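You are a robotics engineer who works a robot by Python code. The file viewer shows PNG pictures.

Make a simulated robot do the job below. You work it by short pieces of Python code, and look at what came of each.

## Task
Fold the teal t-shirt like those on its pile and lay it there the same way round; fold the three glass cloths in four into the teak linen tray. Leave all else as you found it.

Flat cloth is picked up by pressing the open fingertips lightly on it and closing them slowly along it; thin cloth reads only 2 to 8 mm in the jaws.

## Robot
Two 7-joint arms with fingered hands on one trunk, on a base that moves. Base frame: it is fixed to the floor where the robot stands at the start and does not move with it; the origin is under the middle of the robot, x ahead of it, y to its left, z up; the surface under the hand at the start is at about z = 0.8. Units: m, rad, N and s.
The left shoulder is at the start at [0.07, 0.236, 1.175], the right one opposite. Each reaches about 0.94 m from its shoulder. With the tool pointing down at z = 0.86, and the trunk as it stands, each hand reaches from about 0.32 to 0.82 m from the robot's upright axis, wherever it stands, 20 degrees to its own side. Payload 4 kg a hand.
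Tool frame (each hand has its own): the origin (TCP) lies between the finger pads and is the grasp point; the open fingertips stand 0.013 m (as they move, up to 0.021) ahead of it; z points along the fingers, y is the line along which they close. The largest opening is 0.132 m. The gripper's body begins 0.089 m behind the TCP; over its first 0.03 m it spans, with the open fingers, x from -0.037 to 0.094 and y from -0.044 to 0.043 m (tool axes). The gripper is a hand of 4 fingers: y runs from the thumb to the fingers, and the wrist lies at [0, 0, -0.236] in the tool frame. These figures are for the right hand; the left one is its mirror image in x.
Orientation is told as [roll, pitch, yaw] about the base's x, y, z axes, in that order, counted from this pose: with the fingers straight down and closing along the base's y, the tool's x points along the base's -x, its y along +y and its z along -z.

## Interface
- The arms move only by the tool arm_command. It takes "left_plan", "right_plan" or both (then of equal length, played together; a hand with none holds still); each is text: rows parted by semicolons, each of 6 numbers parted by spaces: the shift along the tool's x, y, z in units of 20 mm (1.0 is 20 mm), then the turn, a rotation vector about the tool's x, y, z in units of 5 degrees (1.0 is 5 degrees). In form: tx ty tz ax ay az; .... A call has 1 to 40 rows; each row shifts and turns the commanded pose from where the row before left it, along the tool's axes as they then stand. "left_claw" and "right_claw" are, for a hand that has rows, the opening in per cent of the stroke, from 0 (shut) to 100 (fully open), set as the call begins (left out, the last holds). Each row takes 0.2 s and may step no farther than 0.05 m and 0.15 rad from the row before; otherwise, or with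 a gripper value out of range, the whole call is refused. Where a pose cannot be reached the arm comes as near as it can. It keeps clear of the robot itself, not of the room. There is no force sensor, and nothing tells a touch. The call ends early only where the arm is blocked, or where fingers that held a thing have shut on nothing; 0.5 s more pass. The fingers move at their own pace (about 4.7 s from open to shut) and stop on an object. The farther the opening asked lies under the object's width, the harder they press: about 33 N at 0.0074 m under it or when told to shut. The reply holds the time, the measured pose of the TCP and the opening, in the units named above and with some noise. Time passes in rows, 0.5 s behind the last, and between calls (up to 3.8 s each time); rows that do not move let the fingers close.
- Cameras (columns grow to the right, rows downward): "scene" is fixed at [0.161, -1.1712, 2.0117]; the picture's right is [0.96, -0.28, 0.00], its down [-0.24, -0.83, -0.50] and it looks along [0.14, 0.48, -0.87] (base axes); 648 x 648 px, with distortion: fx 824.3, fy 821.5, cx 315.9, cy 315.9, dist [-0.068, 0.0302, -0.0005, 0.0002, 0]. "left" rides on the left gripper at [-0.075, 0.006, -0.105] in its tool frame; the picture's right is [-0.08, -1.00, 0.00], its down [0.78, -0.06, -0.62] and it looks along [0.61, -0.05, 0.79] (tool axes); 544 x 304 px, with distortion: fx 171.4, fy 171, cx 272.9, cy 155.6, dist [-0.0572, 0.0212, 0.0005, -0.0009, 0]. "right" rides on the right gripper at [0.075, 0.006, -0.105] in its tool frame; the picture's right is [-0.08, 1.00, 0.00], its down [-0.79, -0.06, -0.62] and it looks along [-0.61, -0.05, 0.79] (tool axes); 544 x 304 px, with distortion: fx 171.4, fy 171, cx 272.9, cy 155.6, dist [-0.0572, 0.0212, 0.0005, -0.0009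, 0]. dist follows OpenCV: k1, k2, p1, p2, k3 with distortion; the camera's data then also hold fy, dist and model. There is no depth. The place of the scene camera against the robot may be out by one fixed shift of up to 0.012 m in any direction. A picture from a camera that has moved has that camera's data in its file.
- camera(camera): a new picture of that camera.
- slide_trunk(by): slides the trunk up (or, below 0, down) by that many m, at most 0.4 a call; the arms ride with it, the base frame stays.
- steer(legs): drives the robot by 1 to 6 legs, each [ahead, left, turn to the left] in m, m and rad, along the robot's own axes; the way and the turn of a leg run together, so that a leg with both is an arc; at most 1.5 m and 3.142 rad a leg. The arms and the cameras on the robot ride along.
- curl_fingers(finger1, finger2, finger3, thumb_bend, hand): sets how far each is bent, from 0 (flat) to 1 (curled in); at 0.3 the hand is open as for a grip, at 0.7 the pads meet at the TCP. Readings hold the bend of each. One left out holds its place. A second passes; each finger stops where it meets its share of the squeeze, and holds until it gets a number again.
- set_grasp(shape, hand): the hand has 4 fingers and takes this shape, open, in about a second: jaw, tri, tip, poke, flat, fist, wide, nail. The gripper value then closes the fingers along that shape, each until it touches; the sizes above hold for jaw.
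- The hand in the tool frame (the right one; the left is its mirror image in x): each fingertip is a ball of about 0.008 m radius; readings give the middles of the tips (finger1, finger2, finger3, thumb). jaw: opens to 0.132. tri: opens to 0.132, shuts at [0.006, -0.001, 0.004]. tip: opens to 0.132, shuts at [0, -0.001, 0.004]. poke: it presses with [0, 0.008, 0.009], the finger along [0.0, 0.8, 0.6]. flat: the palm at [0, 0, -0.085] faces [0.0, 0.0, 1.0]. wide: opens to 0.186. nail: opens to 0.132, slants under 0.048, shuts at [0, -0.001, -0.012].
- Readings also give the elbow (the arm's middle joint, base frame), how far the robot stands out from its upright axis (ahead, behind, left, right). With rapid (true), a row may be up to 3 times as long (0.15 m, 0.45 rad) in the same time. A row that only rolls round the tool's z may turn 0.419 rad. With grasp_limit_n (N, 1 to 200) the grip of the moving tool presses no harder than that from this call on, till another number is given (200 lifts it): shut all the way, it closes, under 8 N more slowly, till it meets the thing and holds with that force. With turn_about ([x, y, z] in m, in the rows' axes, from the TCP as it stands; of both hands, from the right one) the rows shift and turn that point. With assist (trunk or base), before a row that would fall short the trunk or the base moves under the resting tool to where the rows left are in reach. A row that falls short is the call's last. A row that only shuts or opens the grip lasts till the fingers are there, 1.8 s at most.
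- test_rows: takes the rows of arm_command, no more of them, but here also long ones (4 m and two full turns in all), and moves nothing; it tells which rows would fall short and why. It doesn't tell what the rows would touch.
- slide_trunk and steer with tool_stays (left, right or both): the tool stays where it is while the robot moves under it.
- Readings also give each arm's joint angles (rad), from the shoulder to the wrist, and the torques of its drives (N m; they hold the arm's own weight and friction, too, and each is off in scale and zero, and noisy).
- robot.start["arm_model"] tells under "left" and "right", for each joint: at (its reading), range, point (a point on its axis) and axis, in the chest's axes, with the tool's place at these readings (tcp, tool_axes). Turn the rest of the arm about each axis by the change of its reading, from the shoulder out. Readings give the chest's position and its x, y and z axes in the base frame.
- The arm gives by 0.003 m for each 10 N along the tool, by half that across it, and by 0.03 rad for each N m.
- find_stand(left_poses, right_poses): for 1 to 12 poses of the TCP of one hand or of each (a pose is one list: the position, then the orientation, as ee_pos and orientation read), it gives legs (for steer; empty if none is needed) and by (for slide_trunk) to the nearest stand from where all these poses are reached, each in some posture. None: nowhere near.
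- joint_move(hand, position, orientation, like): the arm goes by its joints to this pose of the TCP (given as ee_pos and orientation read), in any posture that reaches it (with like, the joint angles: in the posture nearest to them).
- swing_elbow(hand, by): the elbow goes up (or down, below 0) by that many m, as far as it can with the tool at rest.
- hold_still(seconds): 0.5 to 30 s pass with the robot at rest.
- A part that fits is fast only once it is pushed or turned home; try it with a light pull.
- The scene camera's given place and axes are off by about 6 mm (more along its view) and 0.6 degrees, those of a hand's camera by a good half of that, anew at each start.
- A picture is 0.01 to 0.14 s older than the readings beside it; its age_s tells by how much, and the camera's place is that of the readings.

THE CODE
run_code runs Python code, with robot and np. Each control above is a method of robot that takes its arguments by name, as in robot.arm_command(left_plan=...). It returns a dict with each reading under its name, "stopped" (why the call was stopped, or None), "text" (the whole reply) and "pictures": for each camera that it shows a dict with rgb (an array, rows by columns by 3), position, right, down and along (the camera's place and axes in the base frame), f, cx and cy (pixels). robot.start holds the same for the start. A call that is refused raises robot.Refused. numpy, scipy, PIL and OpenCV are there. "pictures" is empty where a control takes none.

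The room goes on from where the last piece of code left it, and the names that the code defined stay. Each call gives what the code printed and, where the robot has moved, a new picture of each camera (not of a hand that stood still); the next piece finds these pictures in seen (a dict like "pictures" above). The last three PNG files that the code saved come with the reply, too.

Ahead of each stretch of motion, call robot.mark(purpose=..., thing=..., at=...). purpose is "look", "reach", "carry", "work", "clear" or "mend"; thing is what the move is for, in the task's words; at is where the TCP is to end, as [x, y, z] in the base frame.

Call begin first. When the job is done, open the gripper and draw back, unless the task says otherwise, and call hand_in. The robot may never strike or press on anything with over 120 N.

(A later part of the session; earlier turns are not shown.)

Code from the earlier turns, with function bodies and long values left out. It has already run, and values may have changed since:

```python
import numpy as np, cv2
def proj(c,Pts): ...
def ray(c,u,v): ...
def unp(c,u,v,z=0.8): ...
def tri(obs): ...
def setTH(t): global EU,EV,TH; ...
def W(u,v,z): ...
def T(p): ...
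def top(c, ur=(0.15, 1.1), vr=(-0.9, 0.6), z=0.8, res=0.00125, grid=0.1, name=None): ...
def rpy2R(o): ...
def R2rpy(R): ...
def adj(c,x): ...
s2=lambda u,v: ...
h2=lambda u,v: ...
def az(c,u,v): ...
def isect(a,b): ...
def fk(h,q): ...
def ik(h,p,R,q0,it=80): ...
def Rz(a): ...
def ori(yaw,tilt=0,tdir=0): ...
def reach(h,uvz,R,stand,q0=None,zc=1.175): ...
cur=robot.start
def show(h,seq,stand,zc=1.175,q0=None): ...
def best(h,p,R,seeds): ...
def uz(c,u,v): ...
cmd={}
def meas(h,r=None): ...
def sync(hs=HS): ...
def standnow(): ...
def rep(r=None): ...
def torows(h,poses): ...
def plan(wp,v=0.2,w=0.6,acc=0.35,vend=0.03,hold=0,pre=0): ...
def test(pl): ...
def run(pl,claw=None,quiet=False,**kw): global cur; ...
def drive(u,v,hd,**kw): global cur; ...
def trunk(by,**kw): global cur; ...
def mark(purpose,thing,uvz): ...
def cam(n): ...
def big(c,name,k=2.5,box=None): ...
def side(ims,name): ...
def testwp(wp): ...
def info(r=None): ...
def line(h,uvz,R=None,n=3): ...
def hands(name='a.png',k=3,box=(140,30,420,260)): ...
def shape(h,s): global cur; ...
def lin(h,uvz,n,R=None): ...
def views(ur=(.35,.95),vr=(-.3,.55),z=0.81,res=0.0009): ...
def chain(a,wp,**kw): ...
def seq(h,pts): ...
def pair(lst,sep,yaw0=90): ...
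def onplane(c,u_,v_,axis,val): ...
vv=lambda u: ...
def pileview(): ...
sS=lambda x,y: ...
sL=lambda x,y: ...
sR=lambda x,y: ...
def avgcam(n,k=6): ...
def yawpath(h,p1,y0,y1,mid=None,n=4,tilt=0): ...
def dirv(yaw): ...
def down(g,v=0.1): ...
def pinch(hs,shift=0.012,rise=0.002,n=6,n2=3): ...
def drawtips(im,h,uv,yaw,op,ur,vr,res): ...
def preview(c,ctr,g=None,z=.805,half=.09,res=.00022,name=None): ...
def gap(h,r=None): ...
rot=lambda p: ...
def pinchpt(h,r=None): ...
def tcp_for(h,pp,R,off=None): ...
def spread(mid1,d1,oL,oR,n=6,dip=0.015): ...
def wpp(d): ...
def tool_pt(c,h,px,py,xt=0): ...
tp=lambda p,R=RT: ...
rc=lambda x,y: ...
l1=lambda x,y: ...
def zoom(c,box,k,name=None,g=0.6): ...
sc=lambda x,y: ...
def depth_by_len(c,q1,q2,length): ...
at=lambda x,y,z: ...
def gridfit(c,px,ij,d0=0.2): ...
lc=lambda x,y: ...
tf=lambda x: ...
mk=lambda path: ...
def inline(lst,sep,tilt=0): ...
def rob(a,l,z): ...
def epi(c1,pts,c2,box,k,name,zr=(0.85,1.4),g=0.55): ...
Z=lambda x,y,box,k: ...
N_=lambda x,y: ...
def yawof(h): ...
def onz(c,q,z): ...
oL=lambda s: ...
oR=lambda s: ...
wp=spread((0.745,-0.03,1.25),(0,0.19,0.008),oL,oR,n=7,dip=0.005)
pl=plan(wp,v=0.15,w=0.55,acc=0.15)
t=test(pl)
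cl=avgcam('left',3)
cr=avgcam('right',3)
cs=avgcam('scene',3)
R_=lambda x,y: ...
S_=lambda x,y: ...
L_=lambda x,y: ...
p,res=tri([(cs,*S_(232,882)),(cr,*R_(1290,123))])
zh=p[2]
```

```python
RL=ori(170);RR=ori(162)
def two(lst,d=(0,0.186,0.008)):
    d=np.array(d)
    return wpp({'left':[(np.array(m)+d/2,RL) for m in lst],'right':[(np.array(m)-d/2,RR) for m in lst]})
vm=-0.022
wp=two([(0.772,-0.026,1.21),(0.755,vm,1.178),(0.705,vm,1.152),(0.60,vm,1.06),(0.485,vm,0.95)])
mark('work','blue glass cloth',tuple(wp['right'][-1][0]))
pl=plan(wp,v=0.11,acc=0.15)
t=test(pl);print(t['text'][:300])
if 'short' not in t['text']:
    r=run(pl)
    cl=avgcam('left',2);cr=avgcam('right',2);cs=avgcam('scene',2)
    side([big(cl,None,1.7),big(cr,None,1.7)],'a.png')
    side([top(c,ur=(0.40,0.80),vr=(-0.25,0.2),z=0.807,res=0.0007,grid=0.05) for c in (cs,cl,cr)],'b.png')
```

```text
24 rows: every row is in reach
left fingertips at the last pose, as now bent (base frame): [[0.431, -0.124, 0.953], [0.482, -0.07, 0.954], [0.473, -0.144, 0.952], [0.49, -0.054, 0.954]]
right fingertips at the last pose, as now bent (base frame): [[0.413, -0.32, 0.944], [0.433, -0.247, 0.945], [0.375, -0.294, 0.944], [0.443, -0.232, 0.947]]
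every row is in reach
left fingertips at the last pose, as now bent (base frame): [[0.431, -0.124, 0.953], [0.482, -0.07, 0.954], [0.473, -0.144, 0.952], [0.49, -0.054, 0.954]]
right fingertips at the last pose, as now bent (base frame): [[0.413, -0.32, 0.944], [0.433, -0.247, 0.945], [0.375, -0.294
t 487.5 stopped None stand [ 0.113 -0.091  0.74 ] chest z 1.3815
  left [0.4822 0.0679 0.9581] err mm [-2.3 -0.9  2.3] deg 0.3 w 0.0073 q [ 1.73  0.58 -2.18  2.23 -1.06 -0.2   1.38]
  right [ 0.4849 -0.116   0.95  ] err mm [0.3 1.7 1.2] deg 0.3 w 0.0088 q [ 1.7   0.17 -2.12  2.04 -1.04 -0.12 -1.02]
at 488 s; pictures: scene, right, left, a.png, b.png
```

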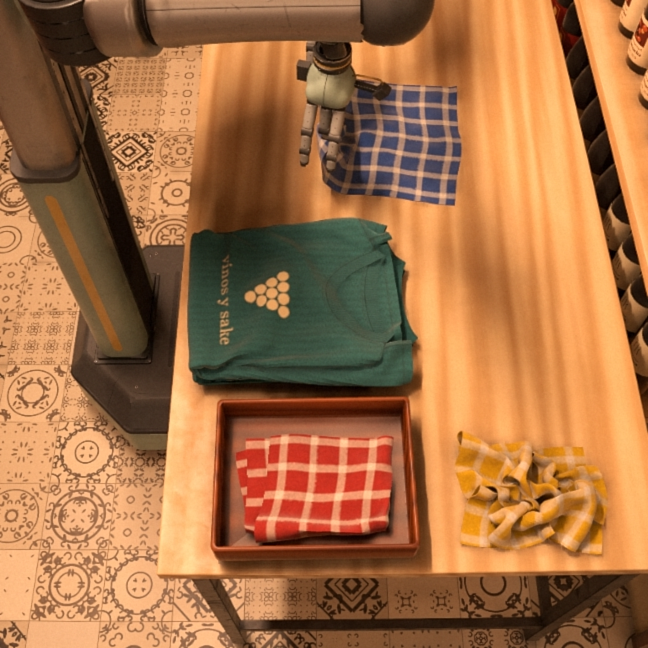

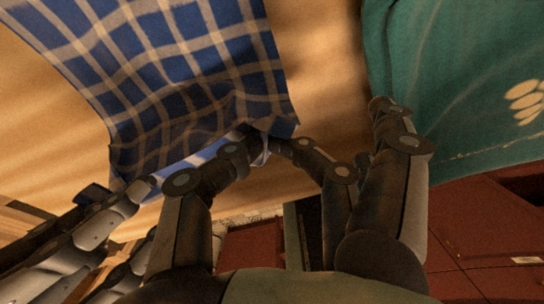

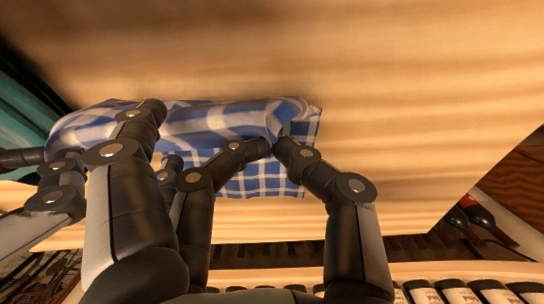

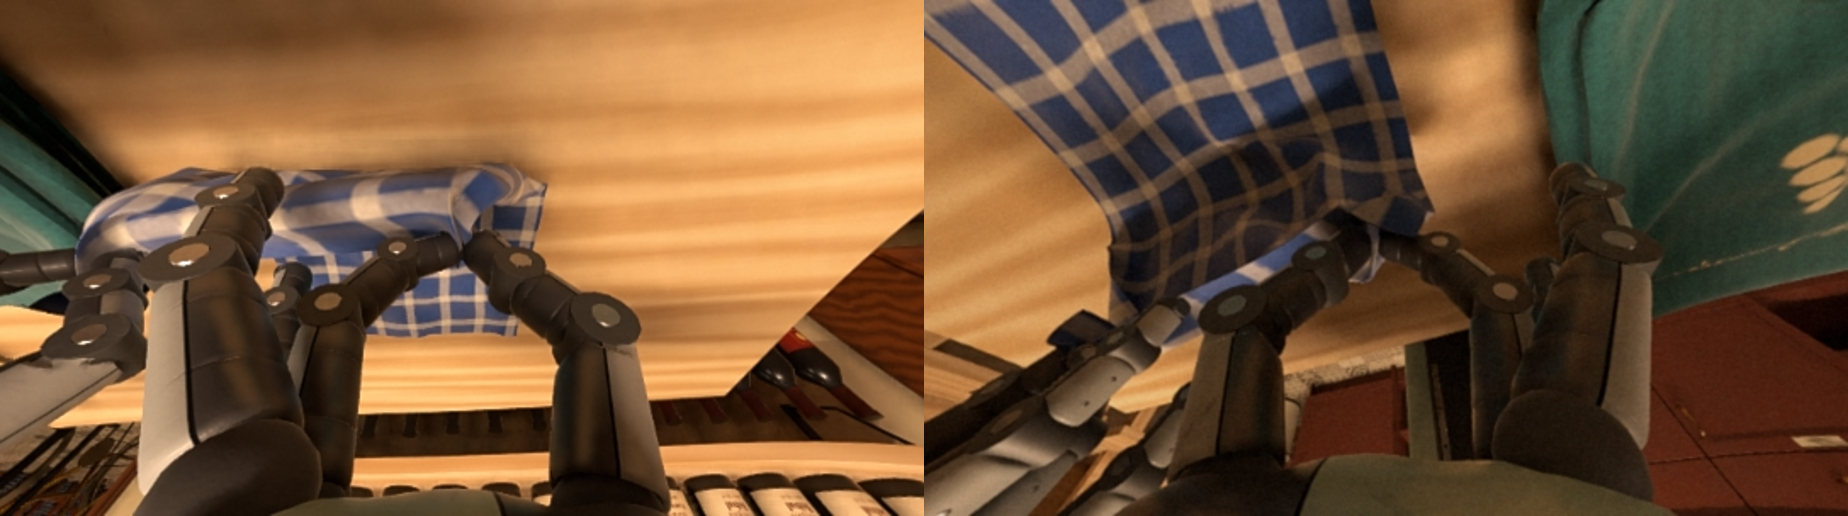

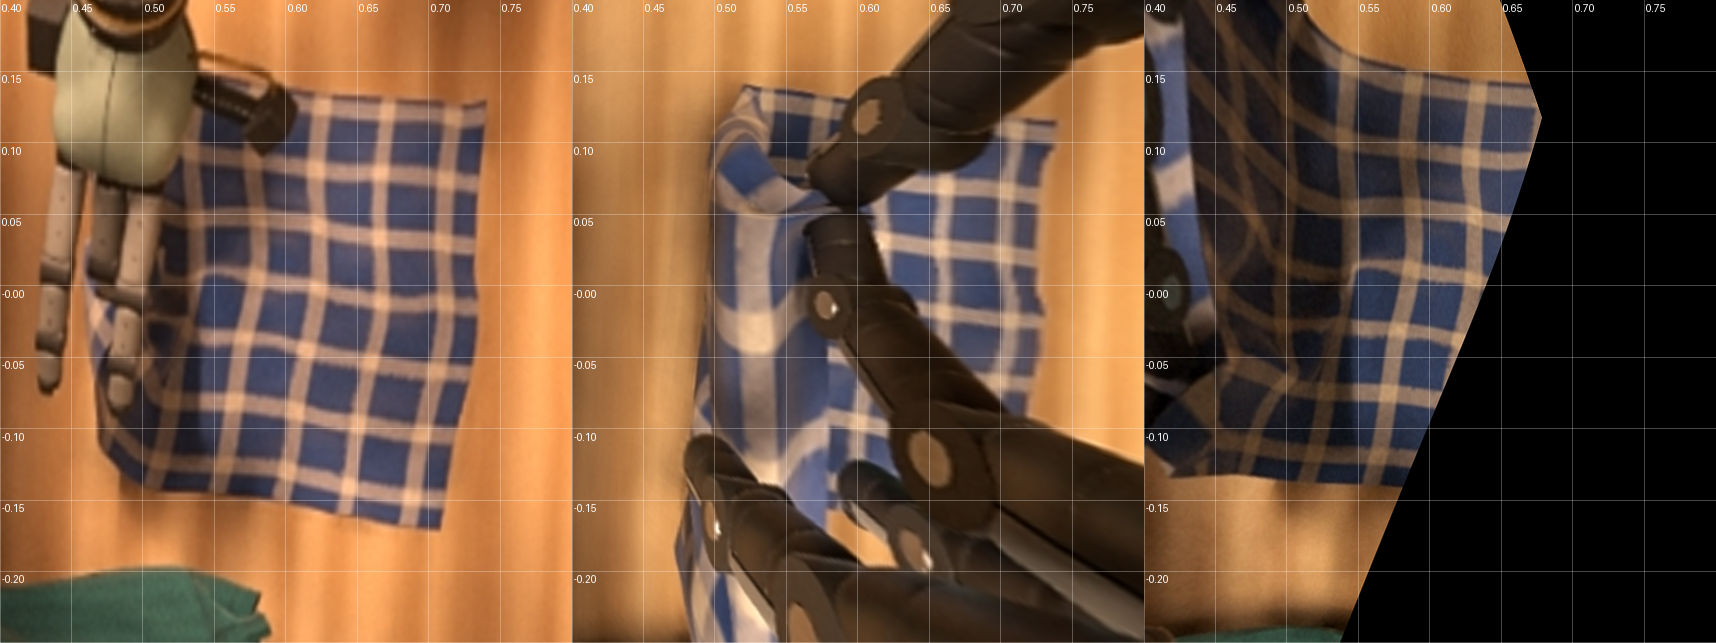

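```python
RL=ori(170);RR=ori(158)
pL=[(0.535,0.074,0.95),(0.61,0.071,0.92),(0.665,0.068,0.872),(0.686,0.066,0.832)]
pR=[(0.528,-0.110,0.945),(0.596,-0.112,0.917),(0.646,-0.114,0.872),(0.665,-0.115,0.834)]
wp=wpp({'left':[(p,RL) for p in pL],'right':[(p,RR) for p in pR]})
mark('work','blue glass cloth',tuple(wp['right'][-1][0]))
pl=plan(wp,v=0.1,acc=0.15)
t=test(pl);print(t['text'][:200])
if 'short' not in t['text']:
    r=run(pl)
    cl=avgcam('left',3);cr=avgcam('right',3);cs=avgcam('scene',3)
    side([big(cl,None,1.7),big(cr,None,1.7)],'a.png')
    side([top(c,ur=(0.45,0.78),vr=(-0.22,0.18),z=0.81,res=0.00055,grid=0.02) for c in (cs,cl,cr)],'b.png')
    zoom(cs,(310,50,510,230),6,'c.png',g=0.7)
```

```text
15 rows: every row is in reach
left fingertips at the last pose, as now bent (base frame): [[0.624, -0.182, 0.831], [0.675, -0.127, 0.832], [0.665, -0.201, 0.83], [0.682, -0.112, 0.832]]
right fingertips at the last pose, as now bent (base frame): [[0.581, -0.366, 0.833], [0.606, -0.295, 0.834], [0.545, -0.337, 0.833], [0.617, -0.28, 0.834]]
every row is in reach
left fingertips at the last pose, as now bent (base frame): [[0.624, -0.182, 0.831], [0.675, -0.127, 0.832], [0.665, -0.201, 0.83], [0.682, -0.112, 0.832]]
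right fingertips at th
t 491.1 stopped None stand [ 0.113 -0.091  0.74 ] chest z 1.3821
  left [0.6835 0.0638 0.8341] err mm [-2.   0.1  0.3] deg 0.2 w 0.0073 q [ 1.44  0.29 -2.19  1.23 -0.91  0.08  0.83]
  right [ 0.6644 -0.1151  0.8377] err mm [-0.2  3.   0.6] deg 0.3 w 0.0085 q [ 1.44  0.01 -2.22  1.16 -0.92  0.13 -1.52]
at 491 s; pictures: scene, right, left, a.png, b.png, c.png
```

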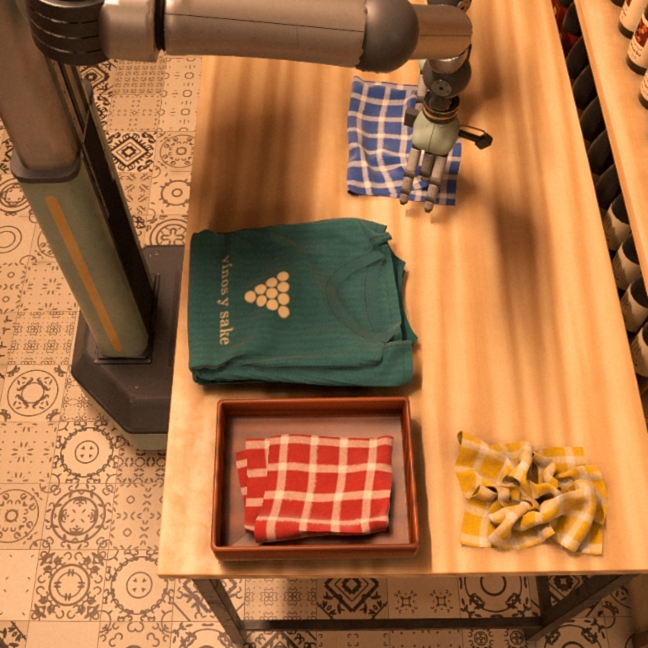

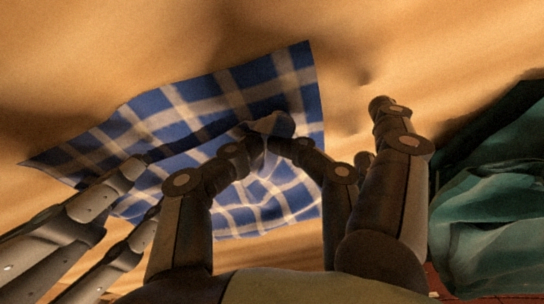

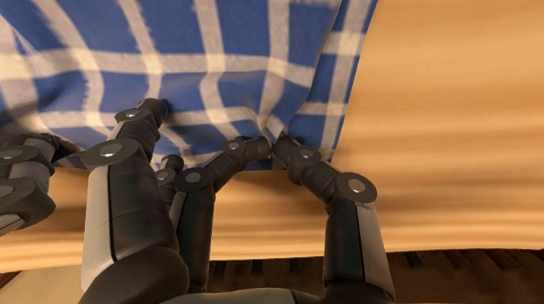

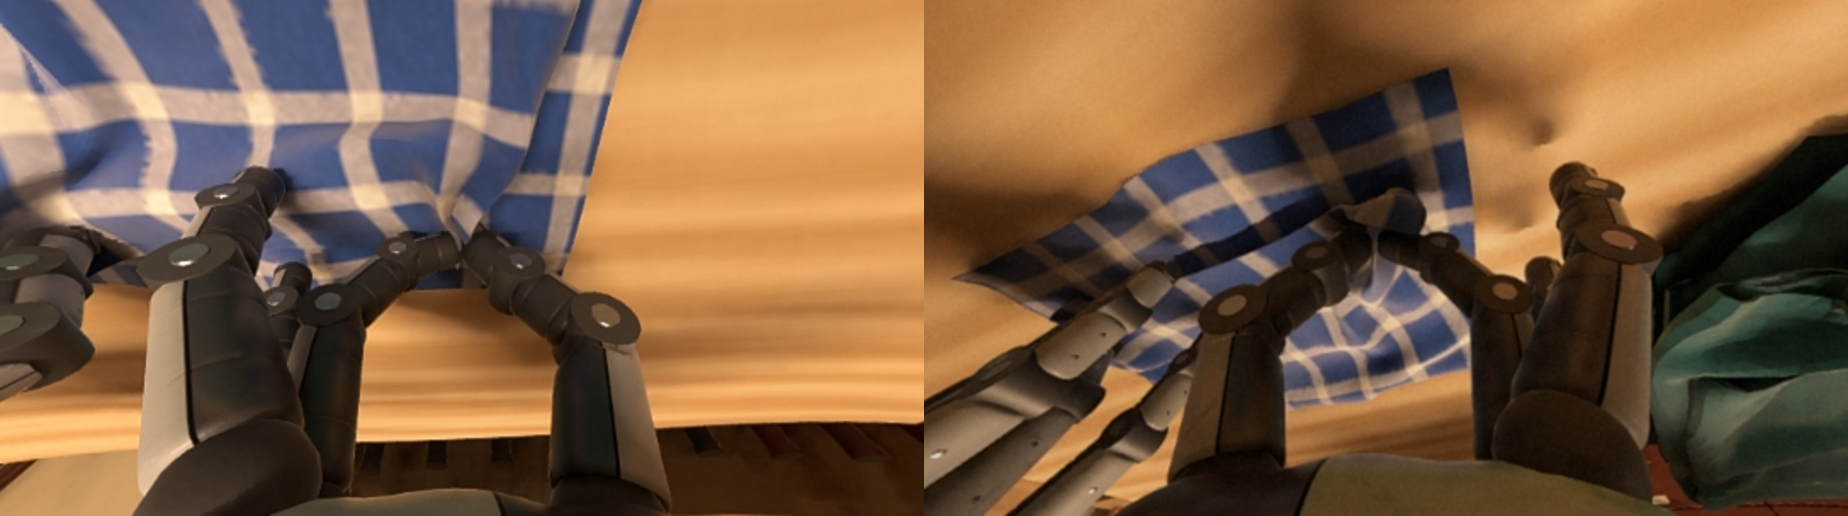

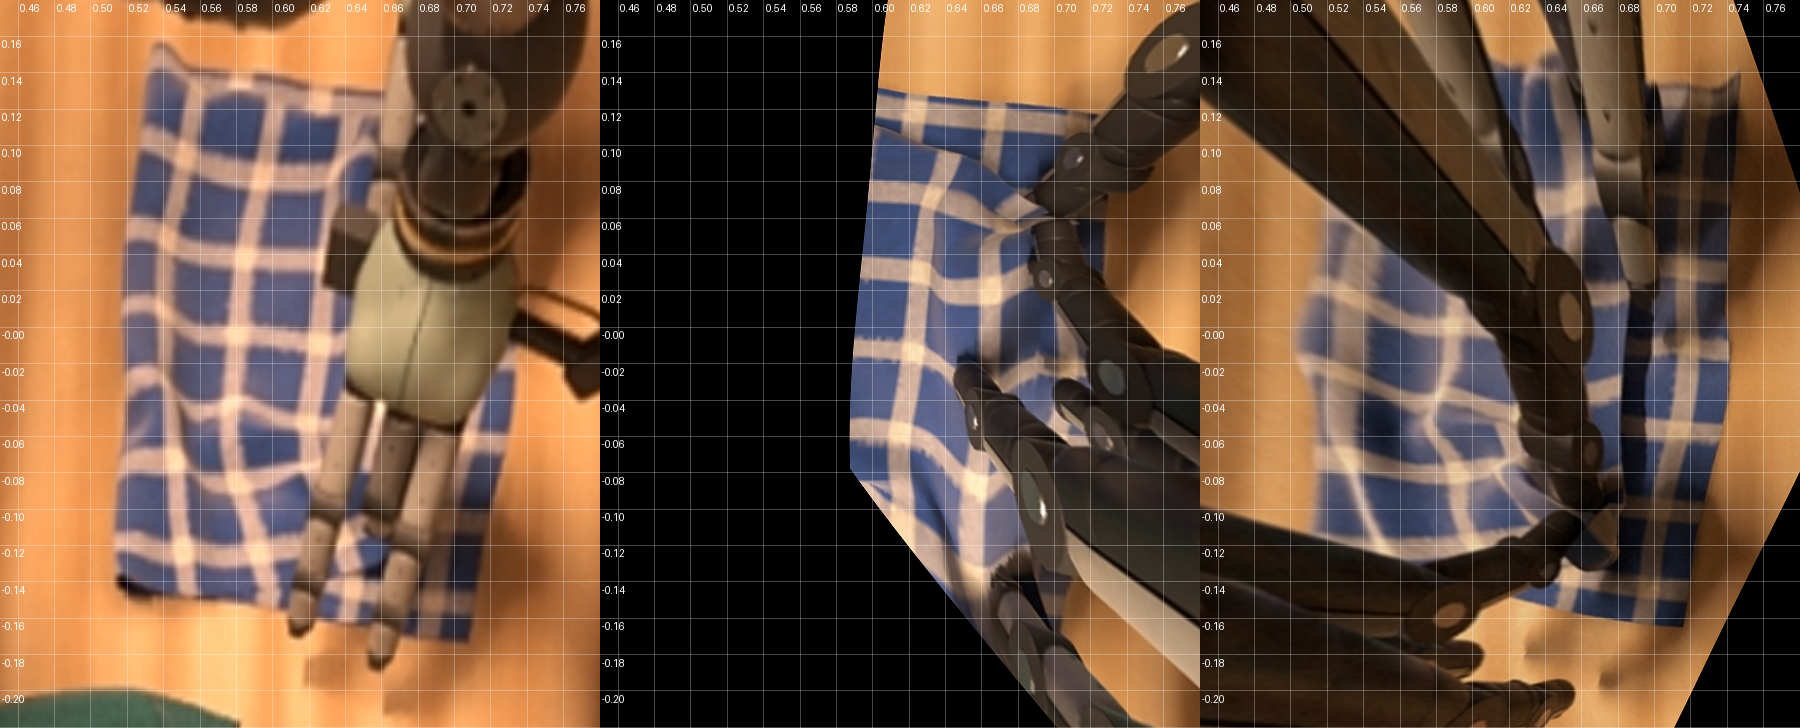

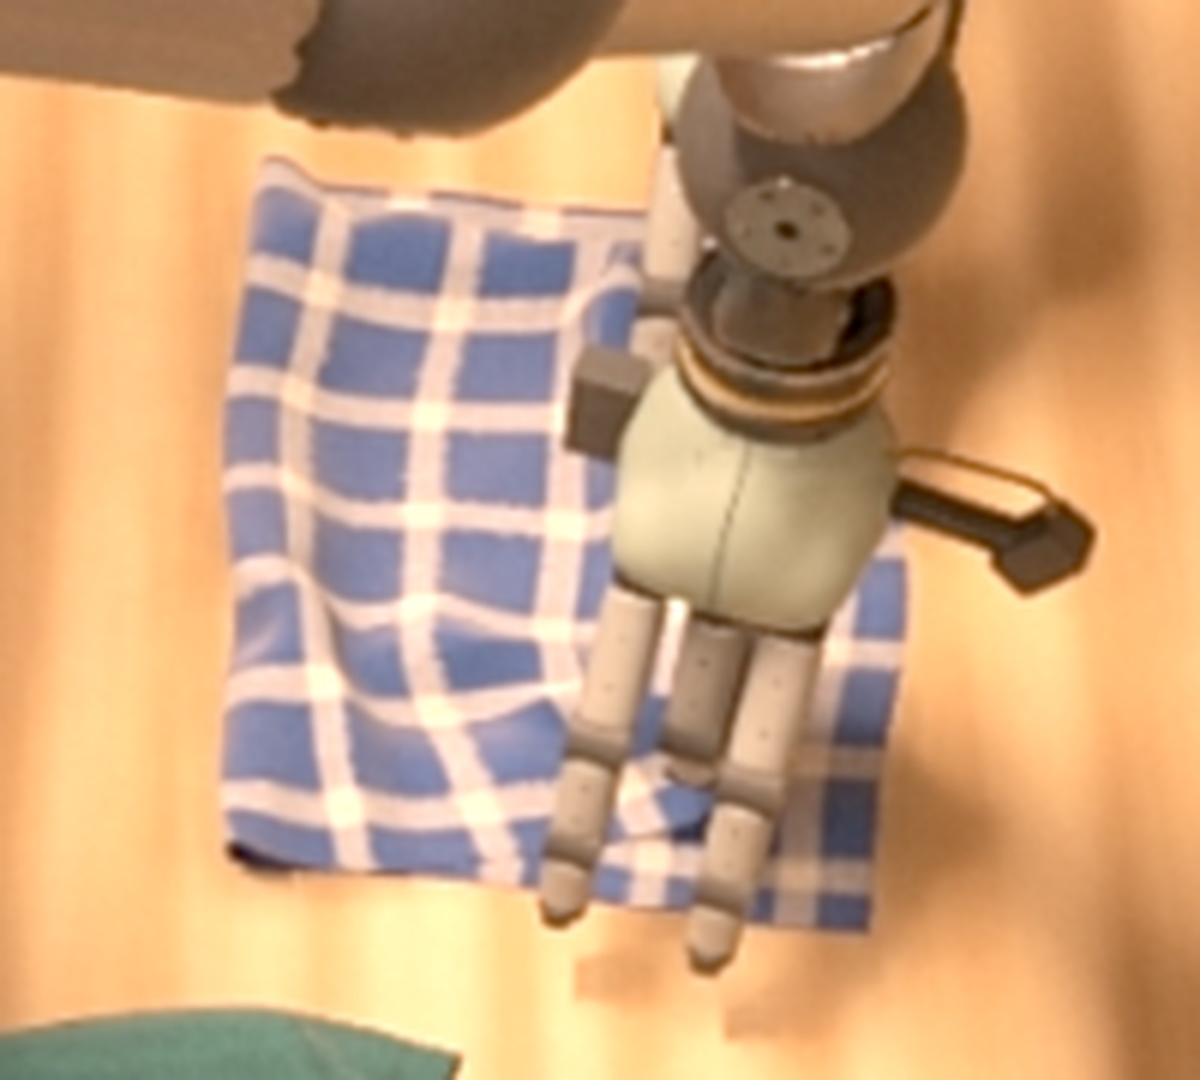

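```python
wp=wpp({'left':[((0.700,0.066,0.827),RL)],'right':[((0.687,-0.116,0.830),RR)]})
pl=plan(wp,v=0.04)
r=run(pl,quiet=True)
cr=avgcam('right',3);cs=avgcam('scene',3)
zoom(cs,(310,50,510,230),6,'c.png',g=0.7)
side([top(c,ur=(0.48,0.78),vr=(-0.22,0.18),z=0.81,res=0.0005,grid=0.02) for c in (cs,cr)],'b.png')
rep()
```

```text
t 492.2 stopped None stand [ 0.113 -0.091  0.74 ] chest z 1.3821
  left [0.6988 0.0632 0.8304] err mm [-1.  -0.4  1. ] deg 0.3 w 0.0073 q [ 1.42  0.26 -2.19  1.14 -0.9   0.12  0.8 ]
  right [ 0.6866 -0.1167  0.8328] err mm [0.3 1.9 0.4] deg 0.2 w 0.0085 q [ 1.42 -0.03 -2.25  1.02 -0.91  0.19 -1.58]
at 492 s; pictures: scene, right, left, c.png, b.png
```

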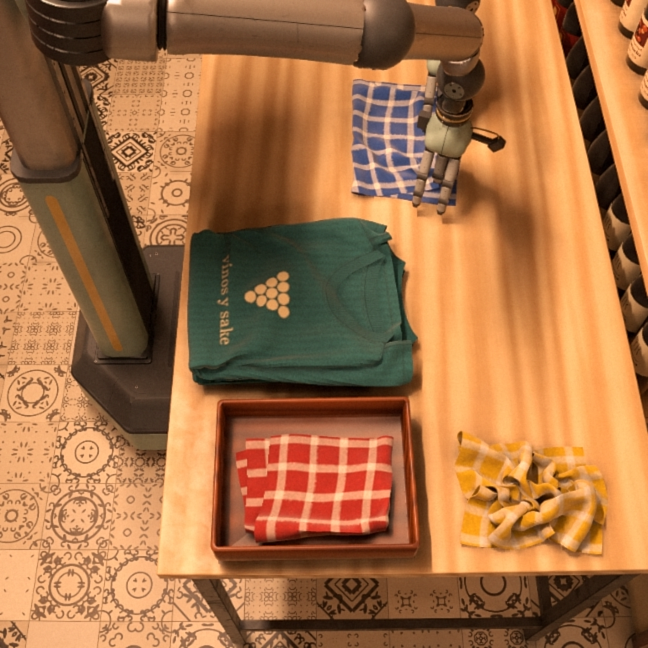

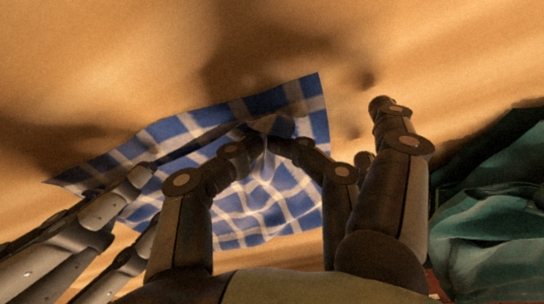

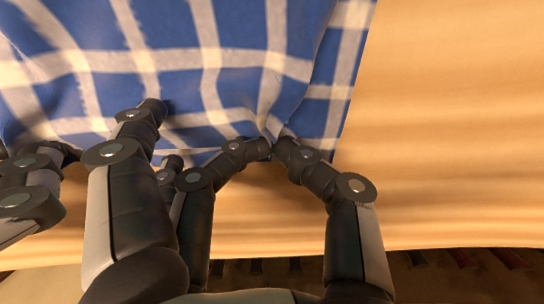

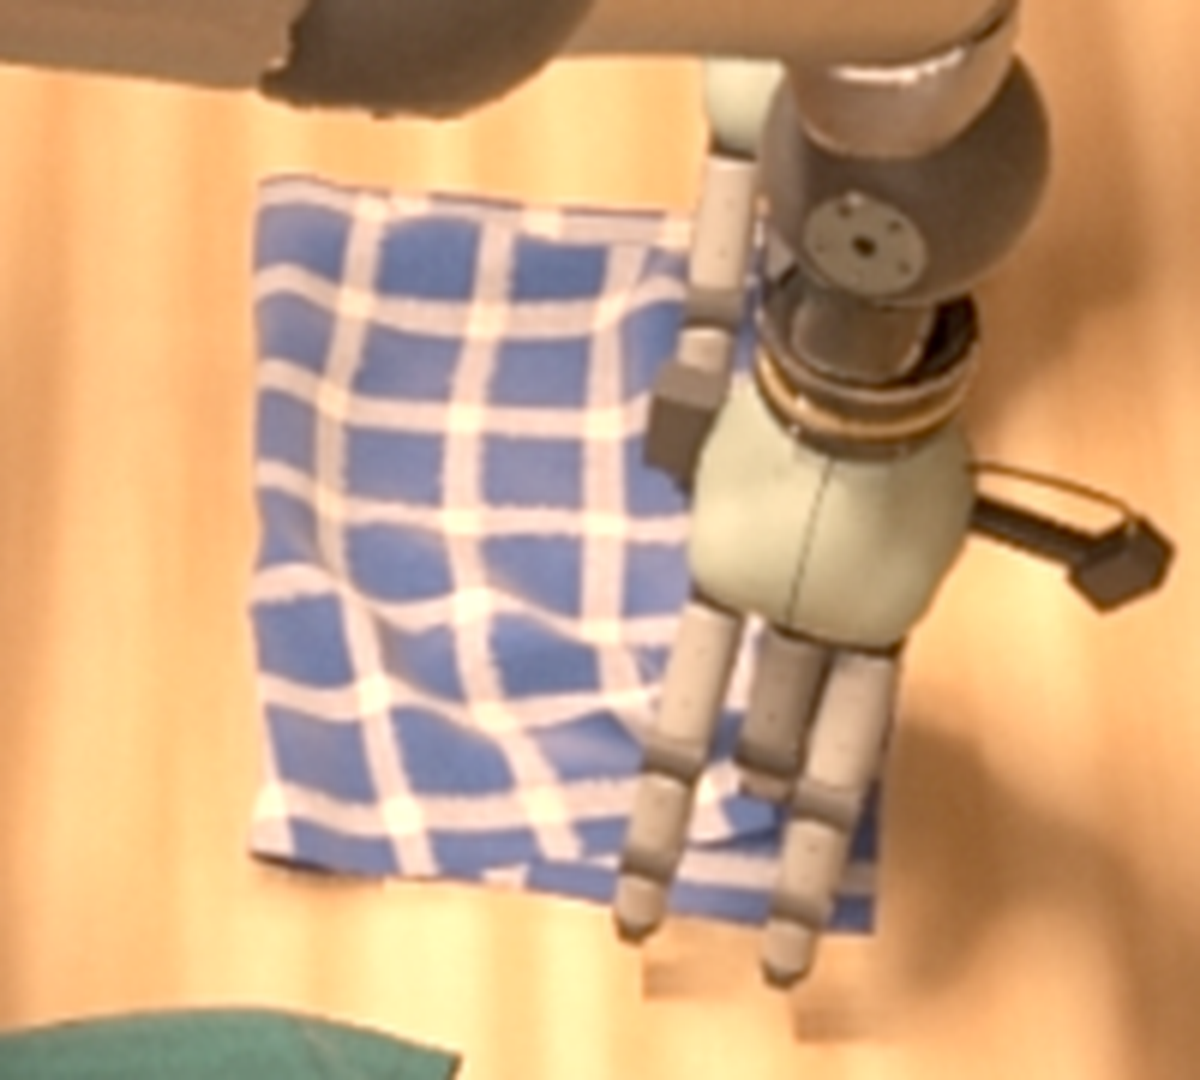

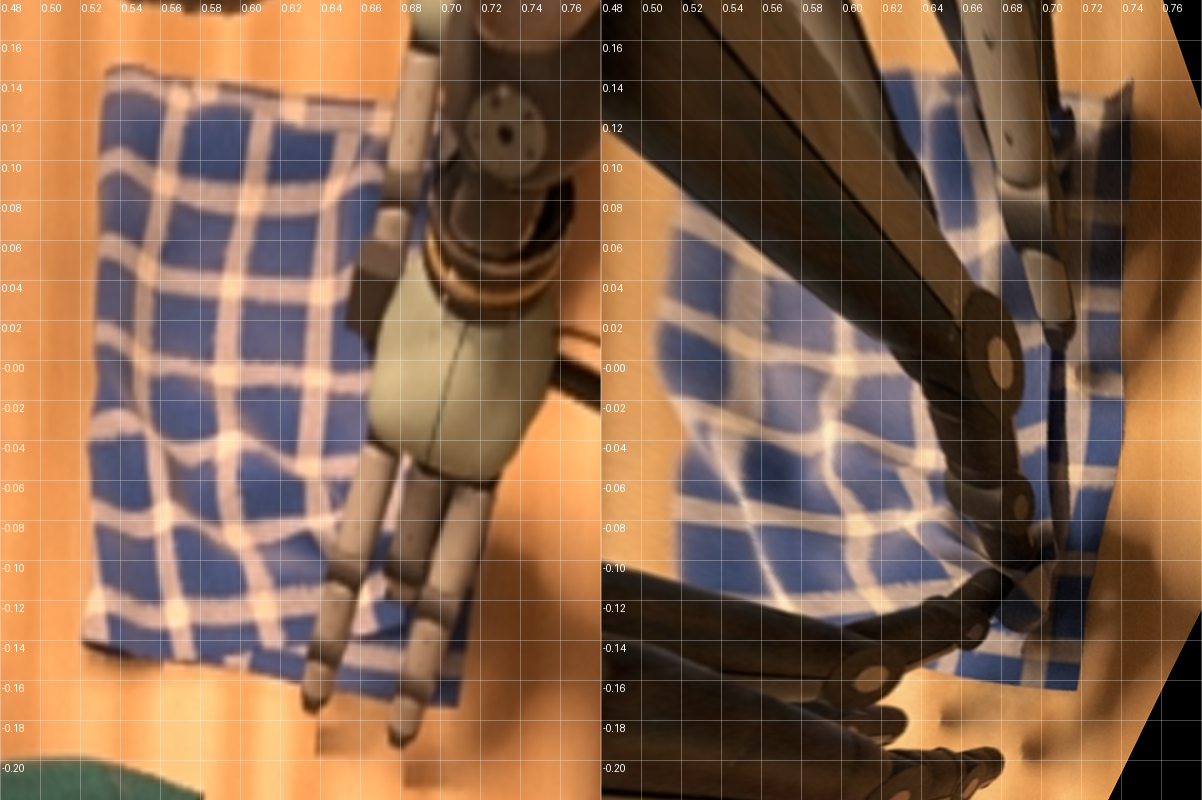

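```python
mark('clear','blue glass cloth',(0.68,-0.125,0.90))
pL=T(cmd['left'][0]);pR=T(cmd['right'][0])
pl={'left':seq('left',[(tuple(pL+[0,0.004,-0.002]),3),(tuple(pL+[0,0.010,-0.002]),4)]),'right':seq('right',[(tuple(pR+[-0.002,-0.005,-0.003]),3),(tuple(pR+[-0.004,-0.012,-0.003]),4)])}
pl=chain(pl,{'left':[(tuple(pL+[0,0.013,0.03]),RL),(tuple(pL+[0,0.015,0.085]),RL)],'right':[(tuple(pR+[-0.005,-0.013,0.03]),RR),(tuple(pR+[-0.02,-0.012,0.085]),RR)]},v=0.1)
t=test(pl);print(t['text'][:100])
if 'short' not in t['text']:
    r=run(pl,claw={'left':0.042,'right':0.042},grasp_limit_n=30)
    cl=avgcam('left',3);cr=avgcam('right',3);cs=avgcam('scene',3)
    side([big(cl,None,1.7),big(cr,None,1.7)],'a.png')
    side([top(c,ur=(0.48,0.78),vr=(-0.22,0.18),z=0.81,res=0.00055,grid=0.02) for c in (cs,cl,cr)],'b.png')
    zoom(cs,(310,50,510,230),6,'c.png',g=0.7)
```

```text
13 rows: every row is in reach
left fingertips at the last pose, as now bent (base frame): [[0.641, -0.171, 0.911], [0.693, -0.117, 0.911], [0.683, -0.191, 0.91], [0.7, -0.101, 0.912]]
right fingertips at the last pose, as now bent (base frame): [[0.579, -0.378, 0.913], [0.605, -0.307, 0.914], [0.543, -0.35, 0.913], [0.616, -0.293, 0.915]]
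every row is in reach
left fingertips at the last pose, as now bent (base frame): [[0.641, -0.171, 0
t 495.9 stopped None stand [ 0.113 -0.091  0.74 ] chest z 1.3808
  left [0.6988 0.077  0.9146] err mm [-1.  -1.6  0.2] deg 0.1 w 0.0425 q [ 1.6   0.36 -2.15  1.36 -1.01  0.14  0.84]
  right [ 0.6669 -0.1302  0.9171] err mm [ 0.6  0.4 -0.3] deg 0.2 w 0.042 q [ 1.59  0.13 -2.12  1.36 -1.03  0.13 -1.49]
at 496 s; pictures: scene, right, left, a.png, b.png, c.png
```

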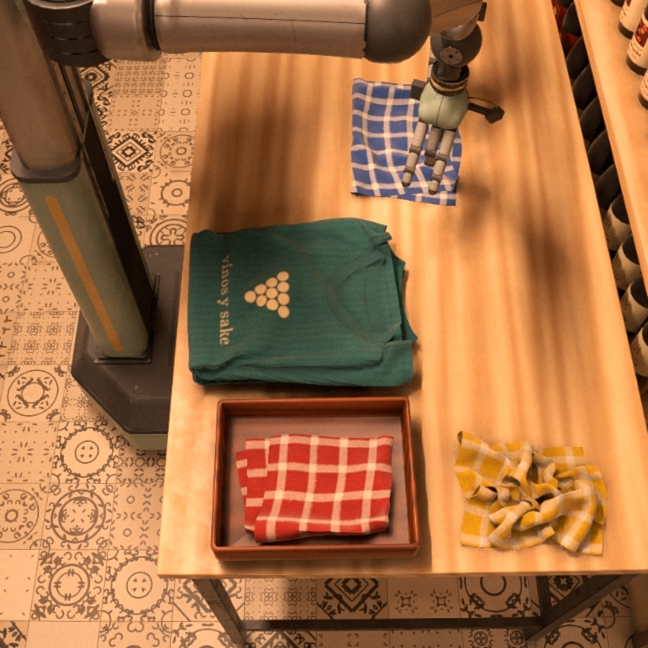

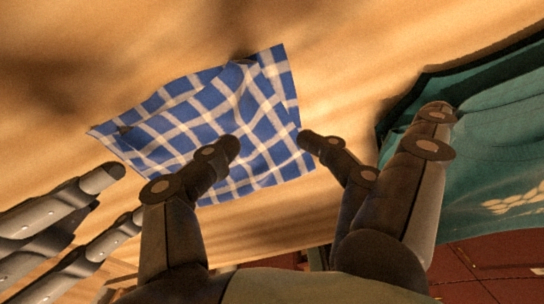

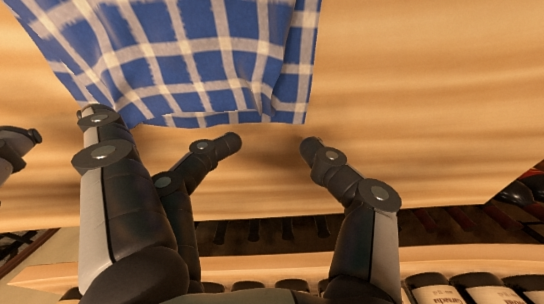

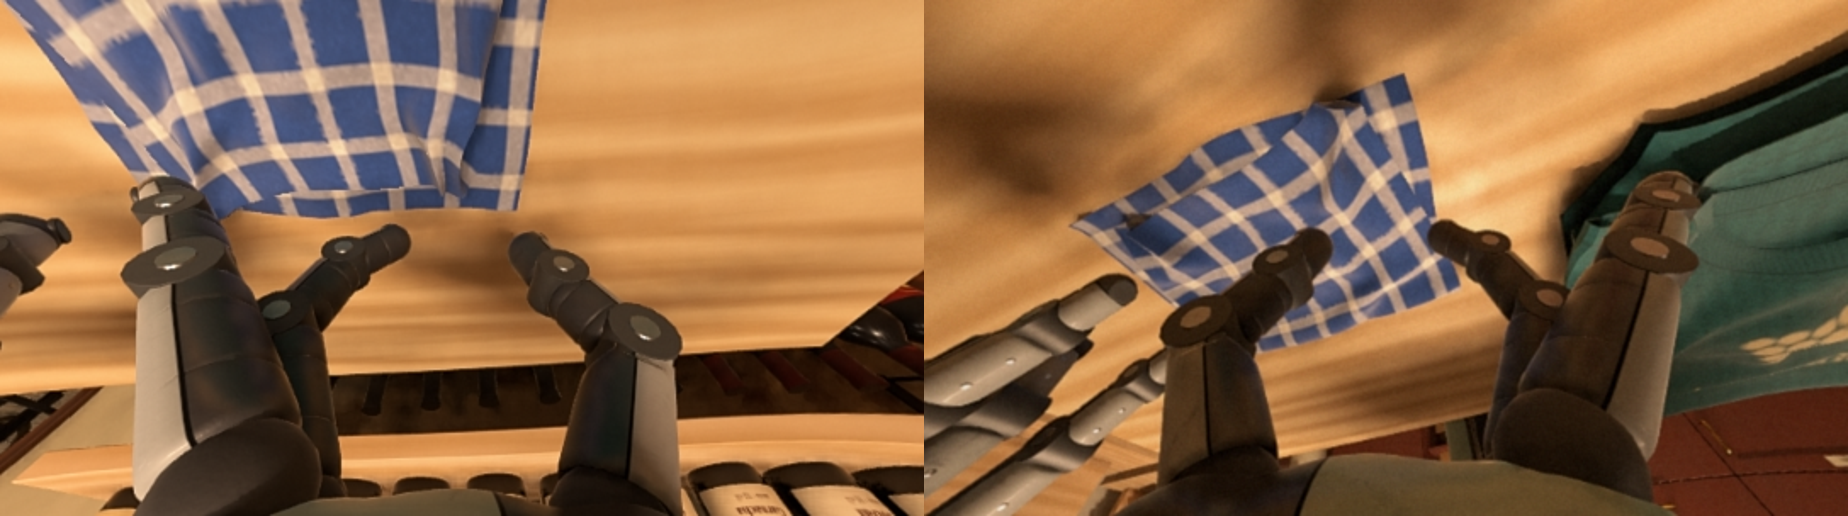

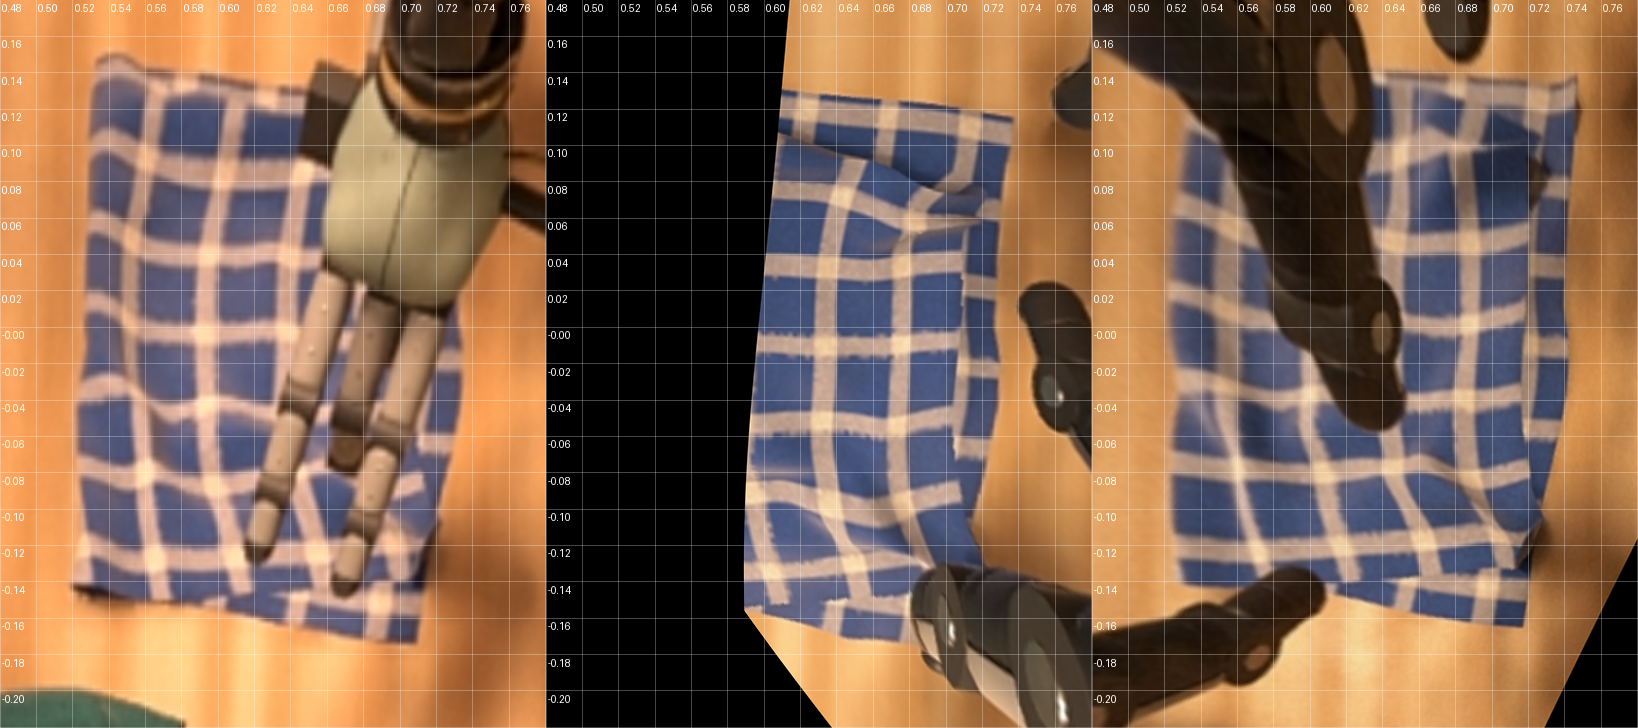

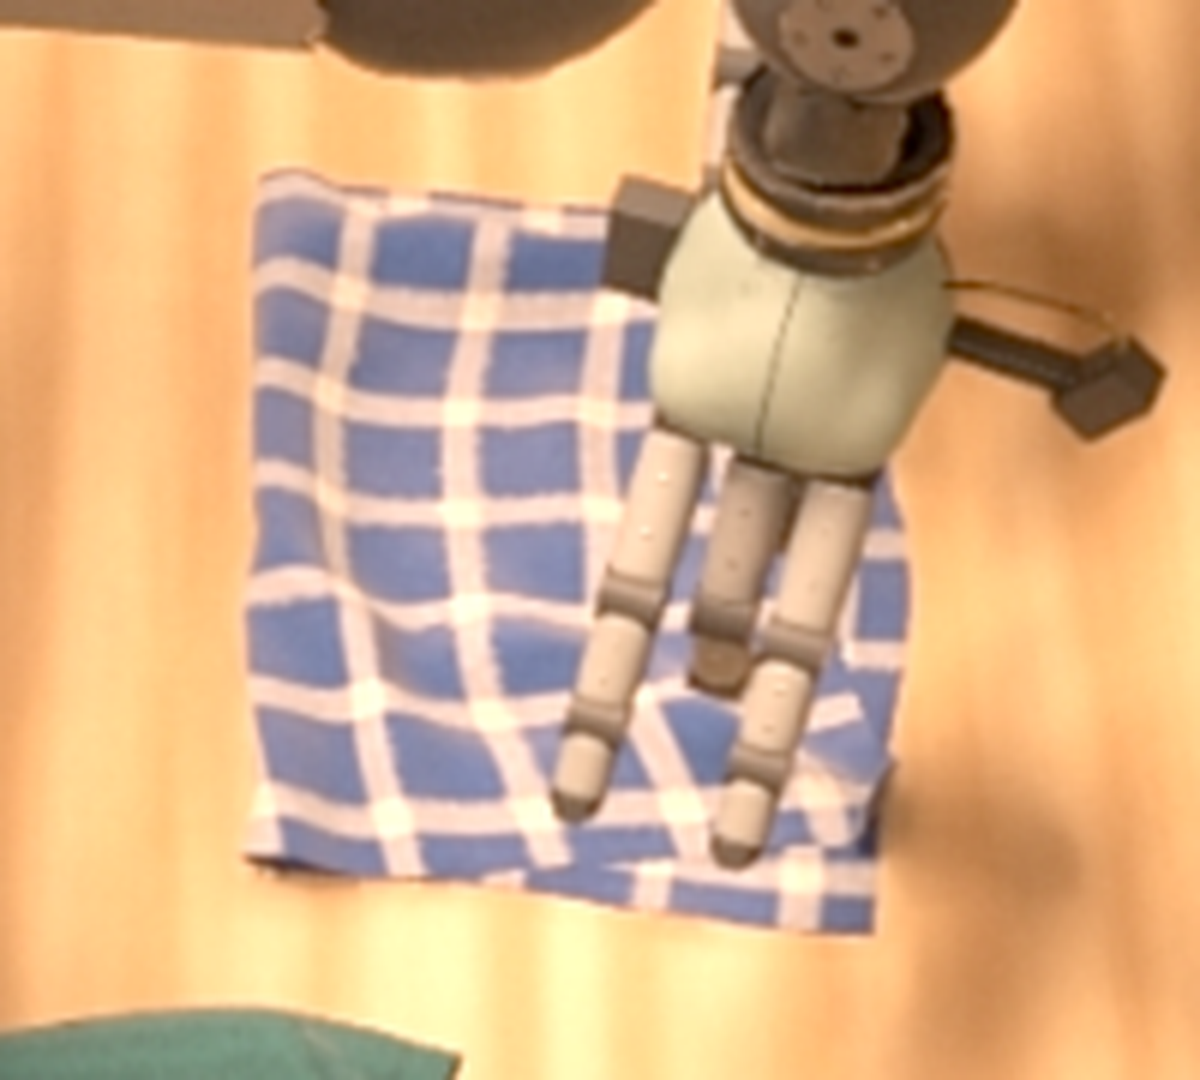

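```python
cl=avgcam('left',6);cr=avgcam('right',6)
side([zoom(cl,(200,20,330,135),7,None,g=0.7),zoom(cl,(50,40,170,140),7,None,g=0.7)],'a.png')
side([zoom(cr,(75,90,175,170),9,None,g=0.7),zoom(cr,(205,35,305,125),9,None,g=0.7)],'b.png')
```

```text
at 496 s; pictures: a.png, b.png
```

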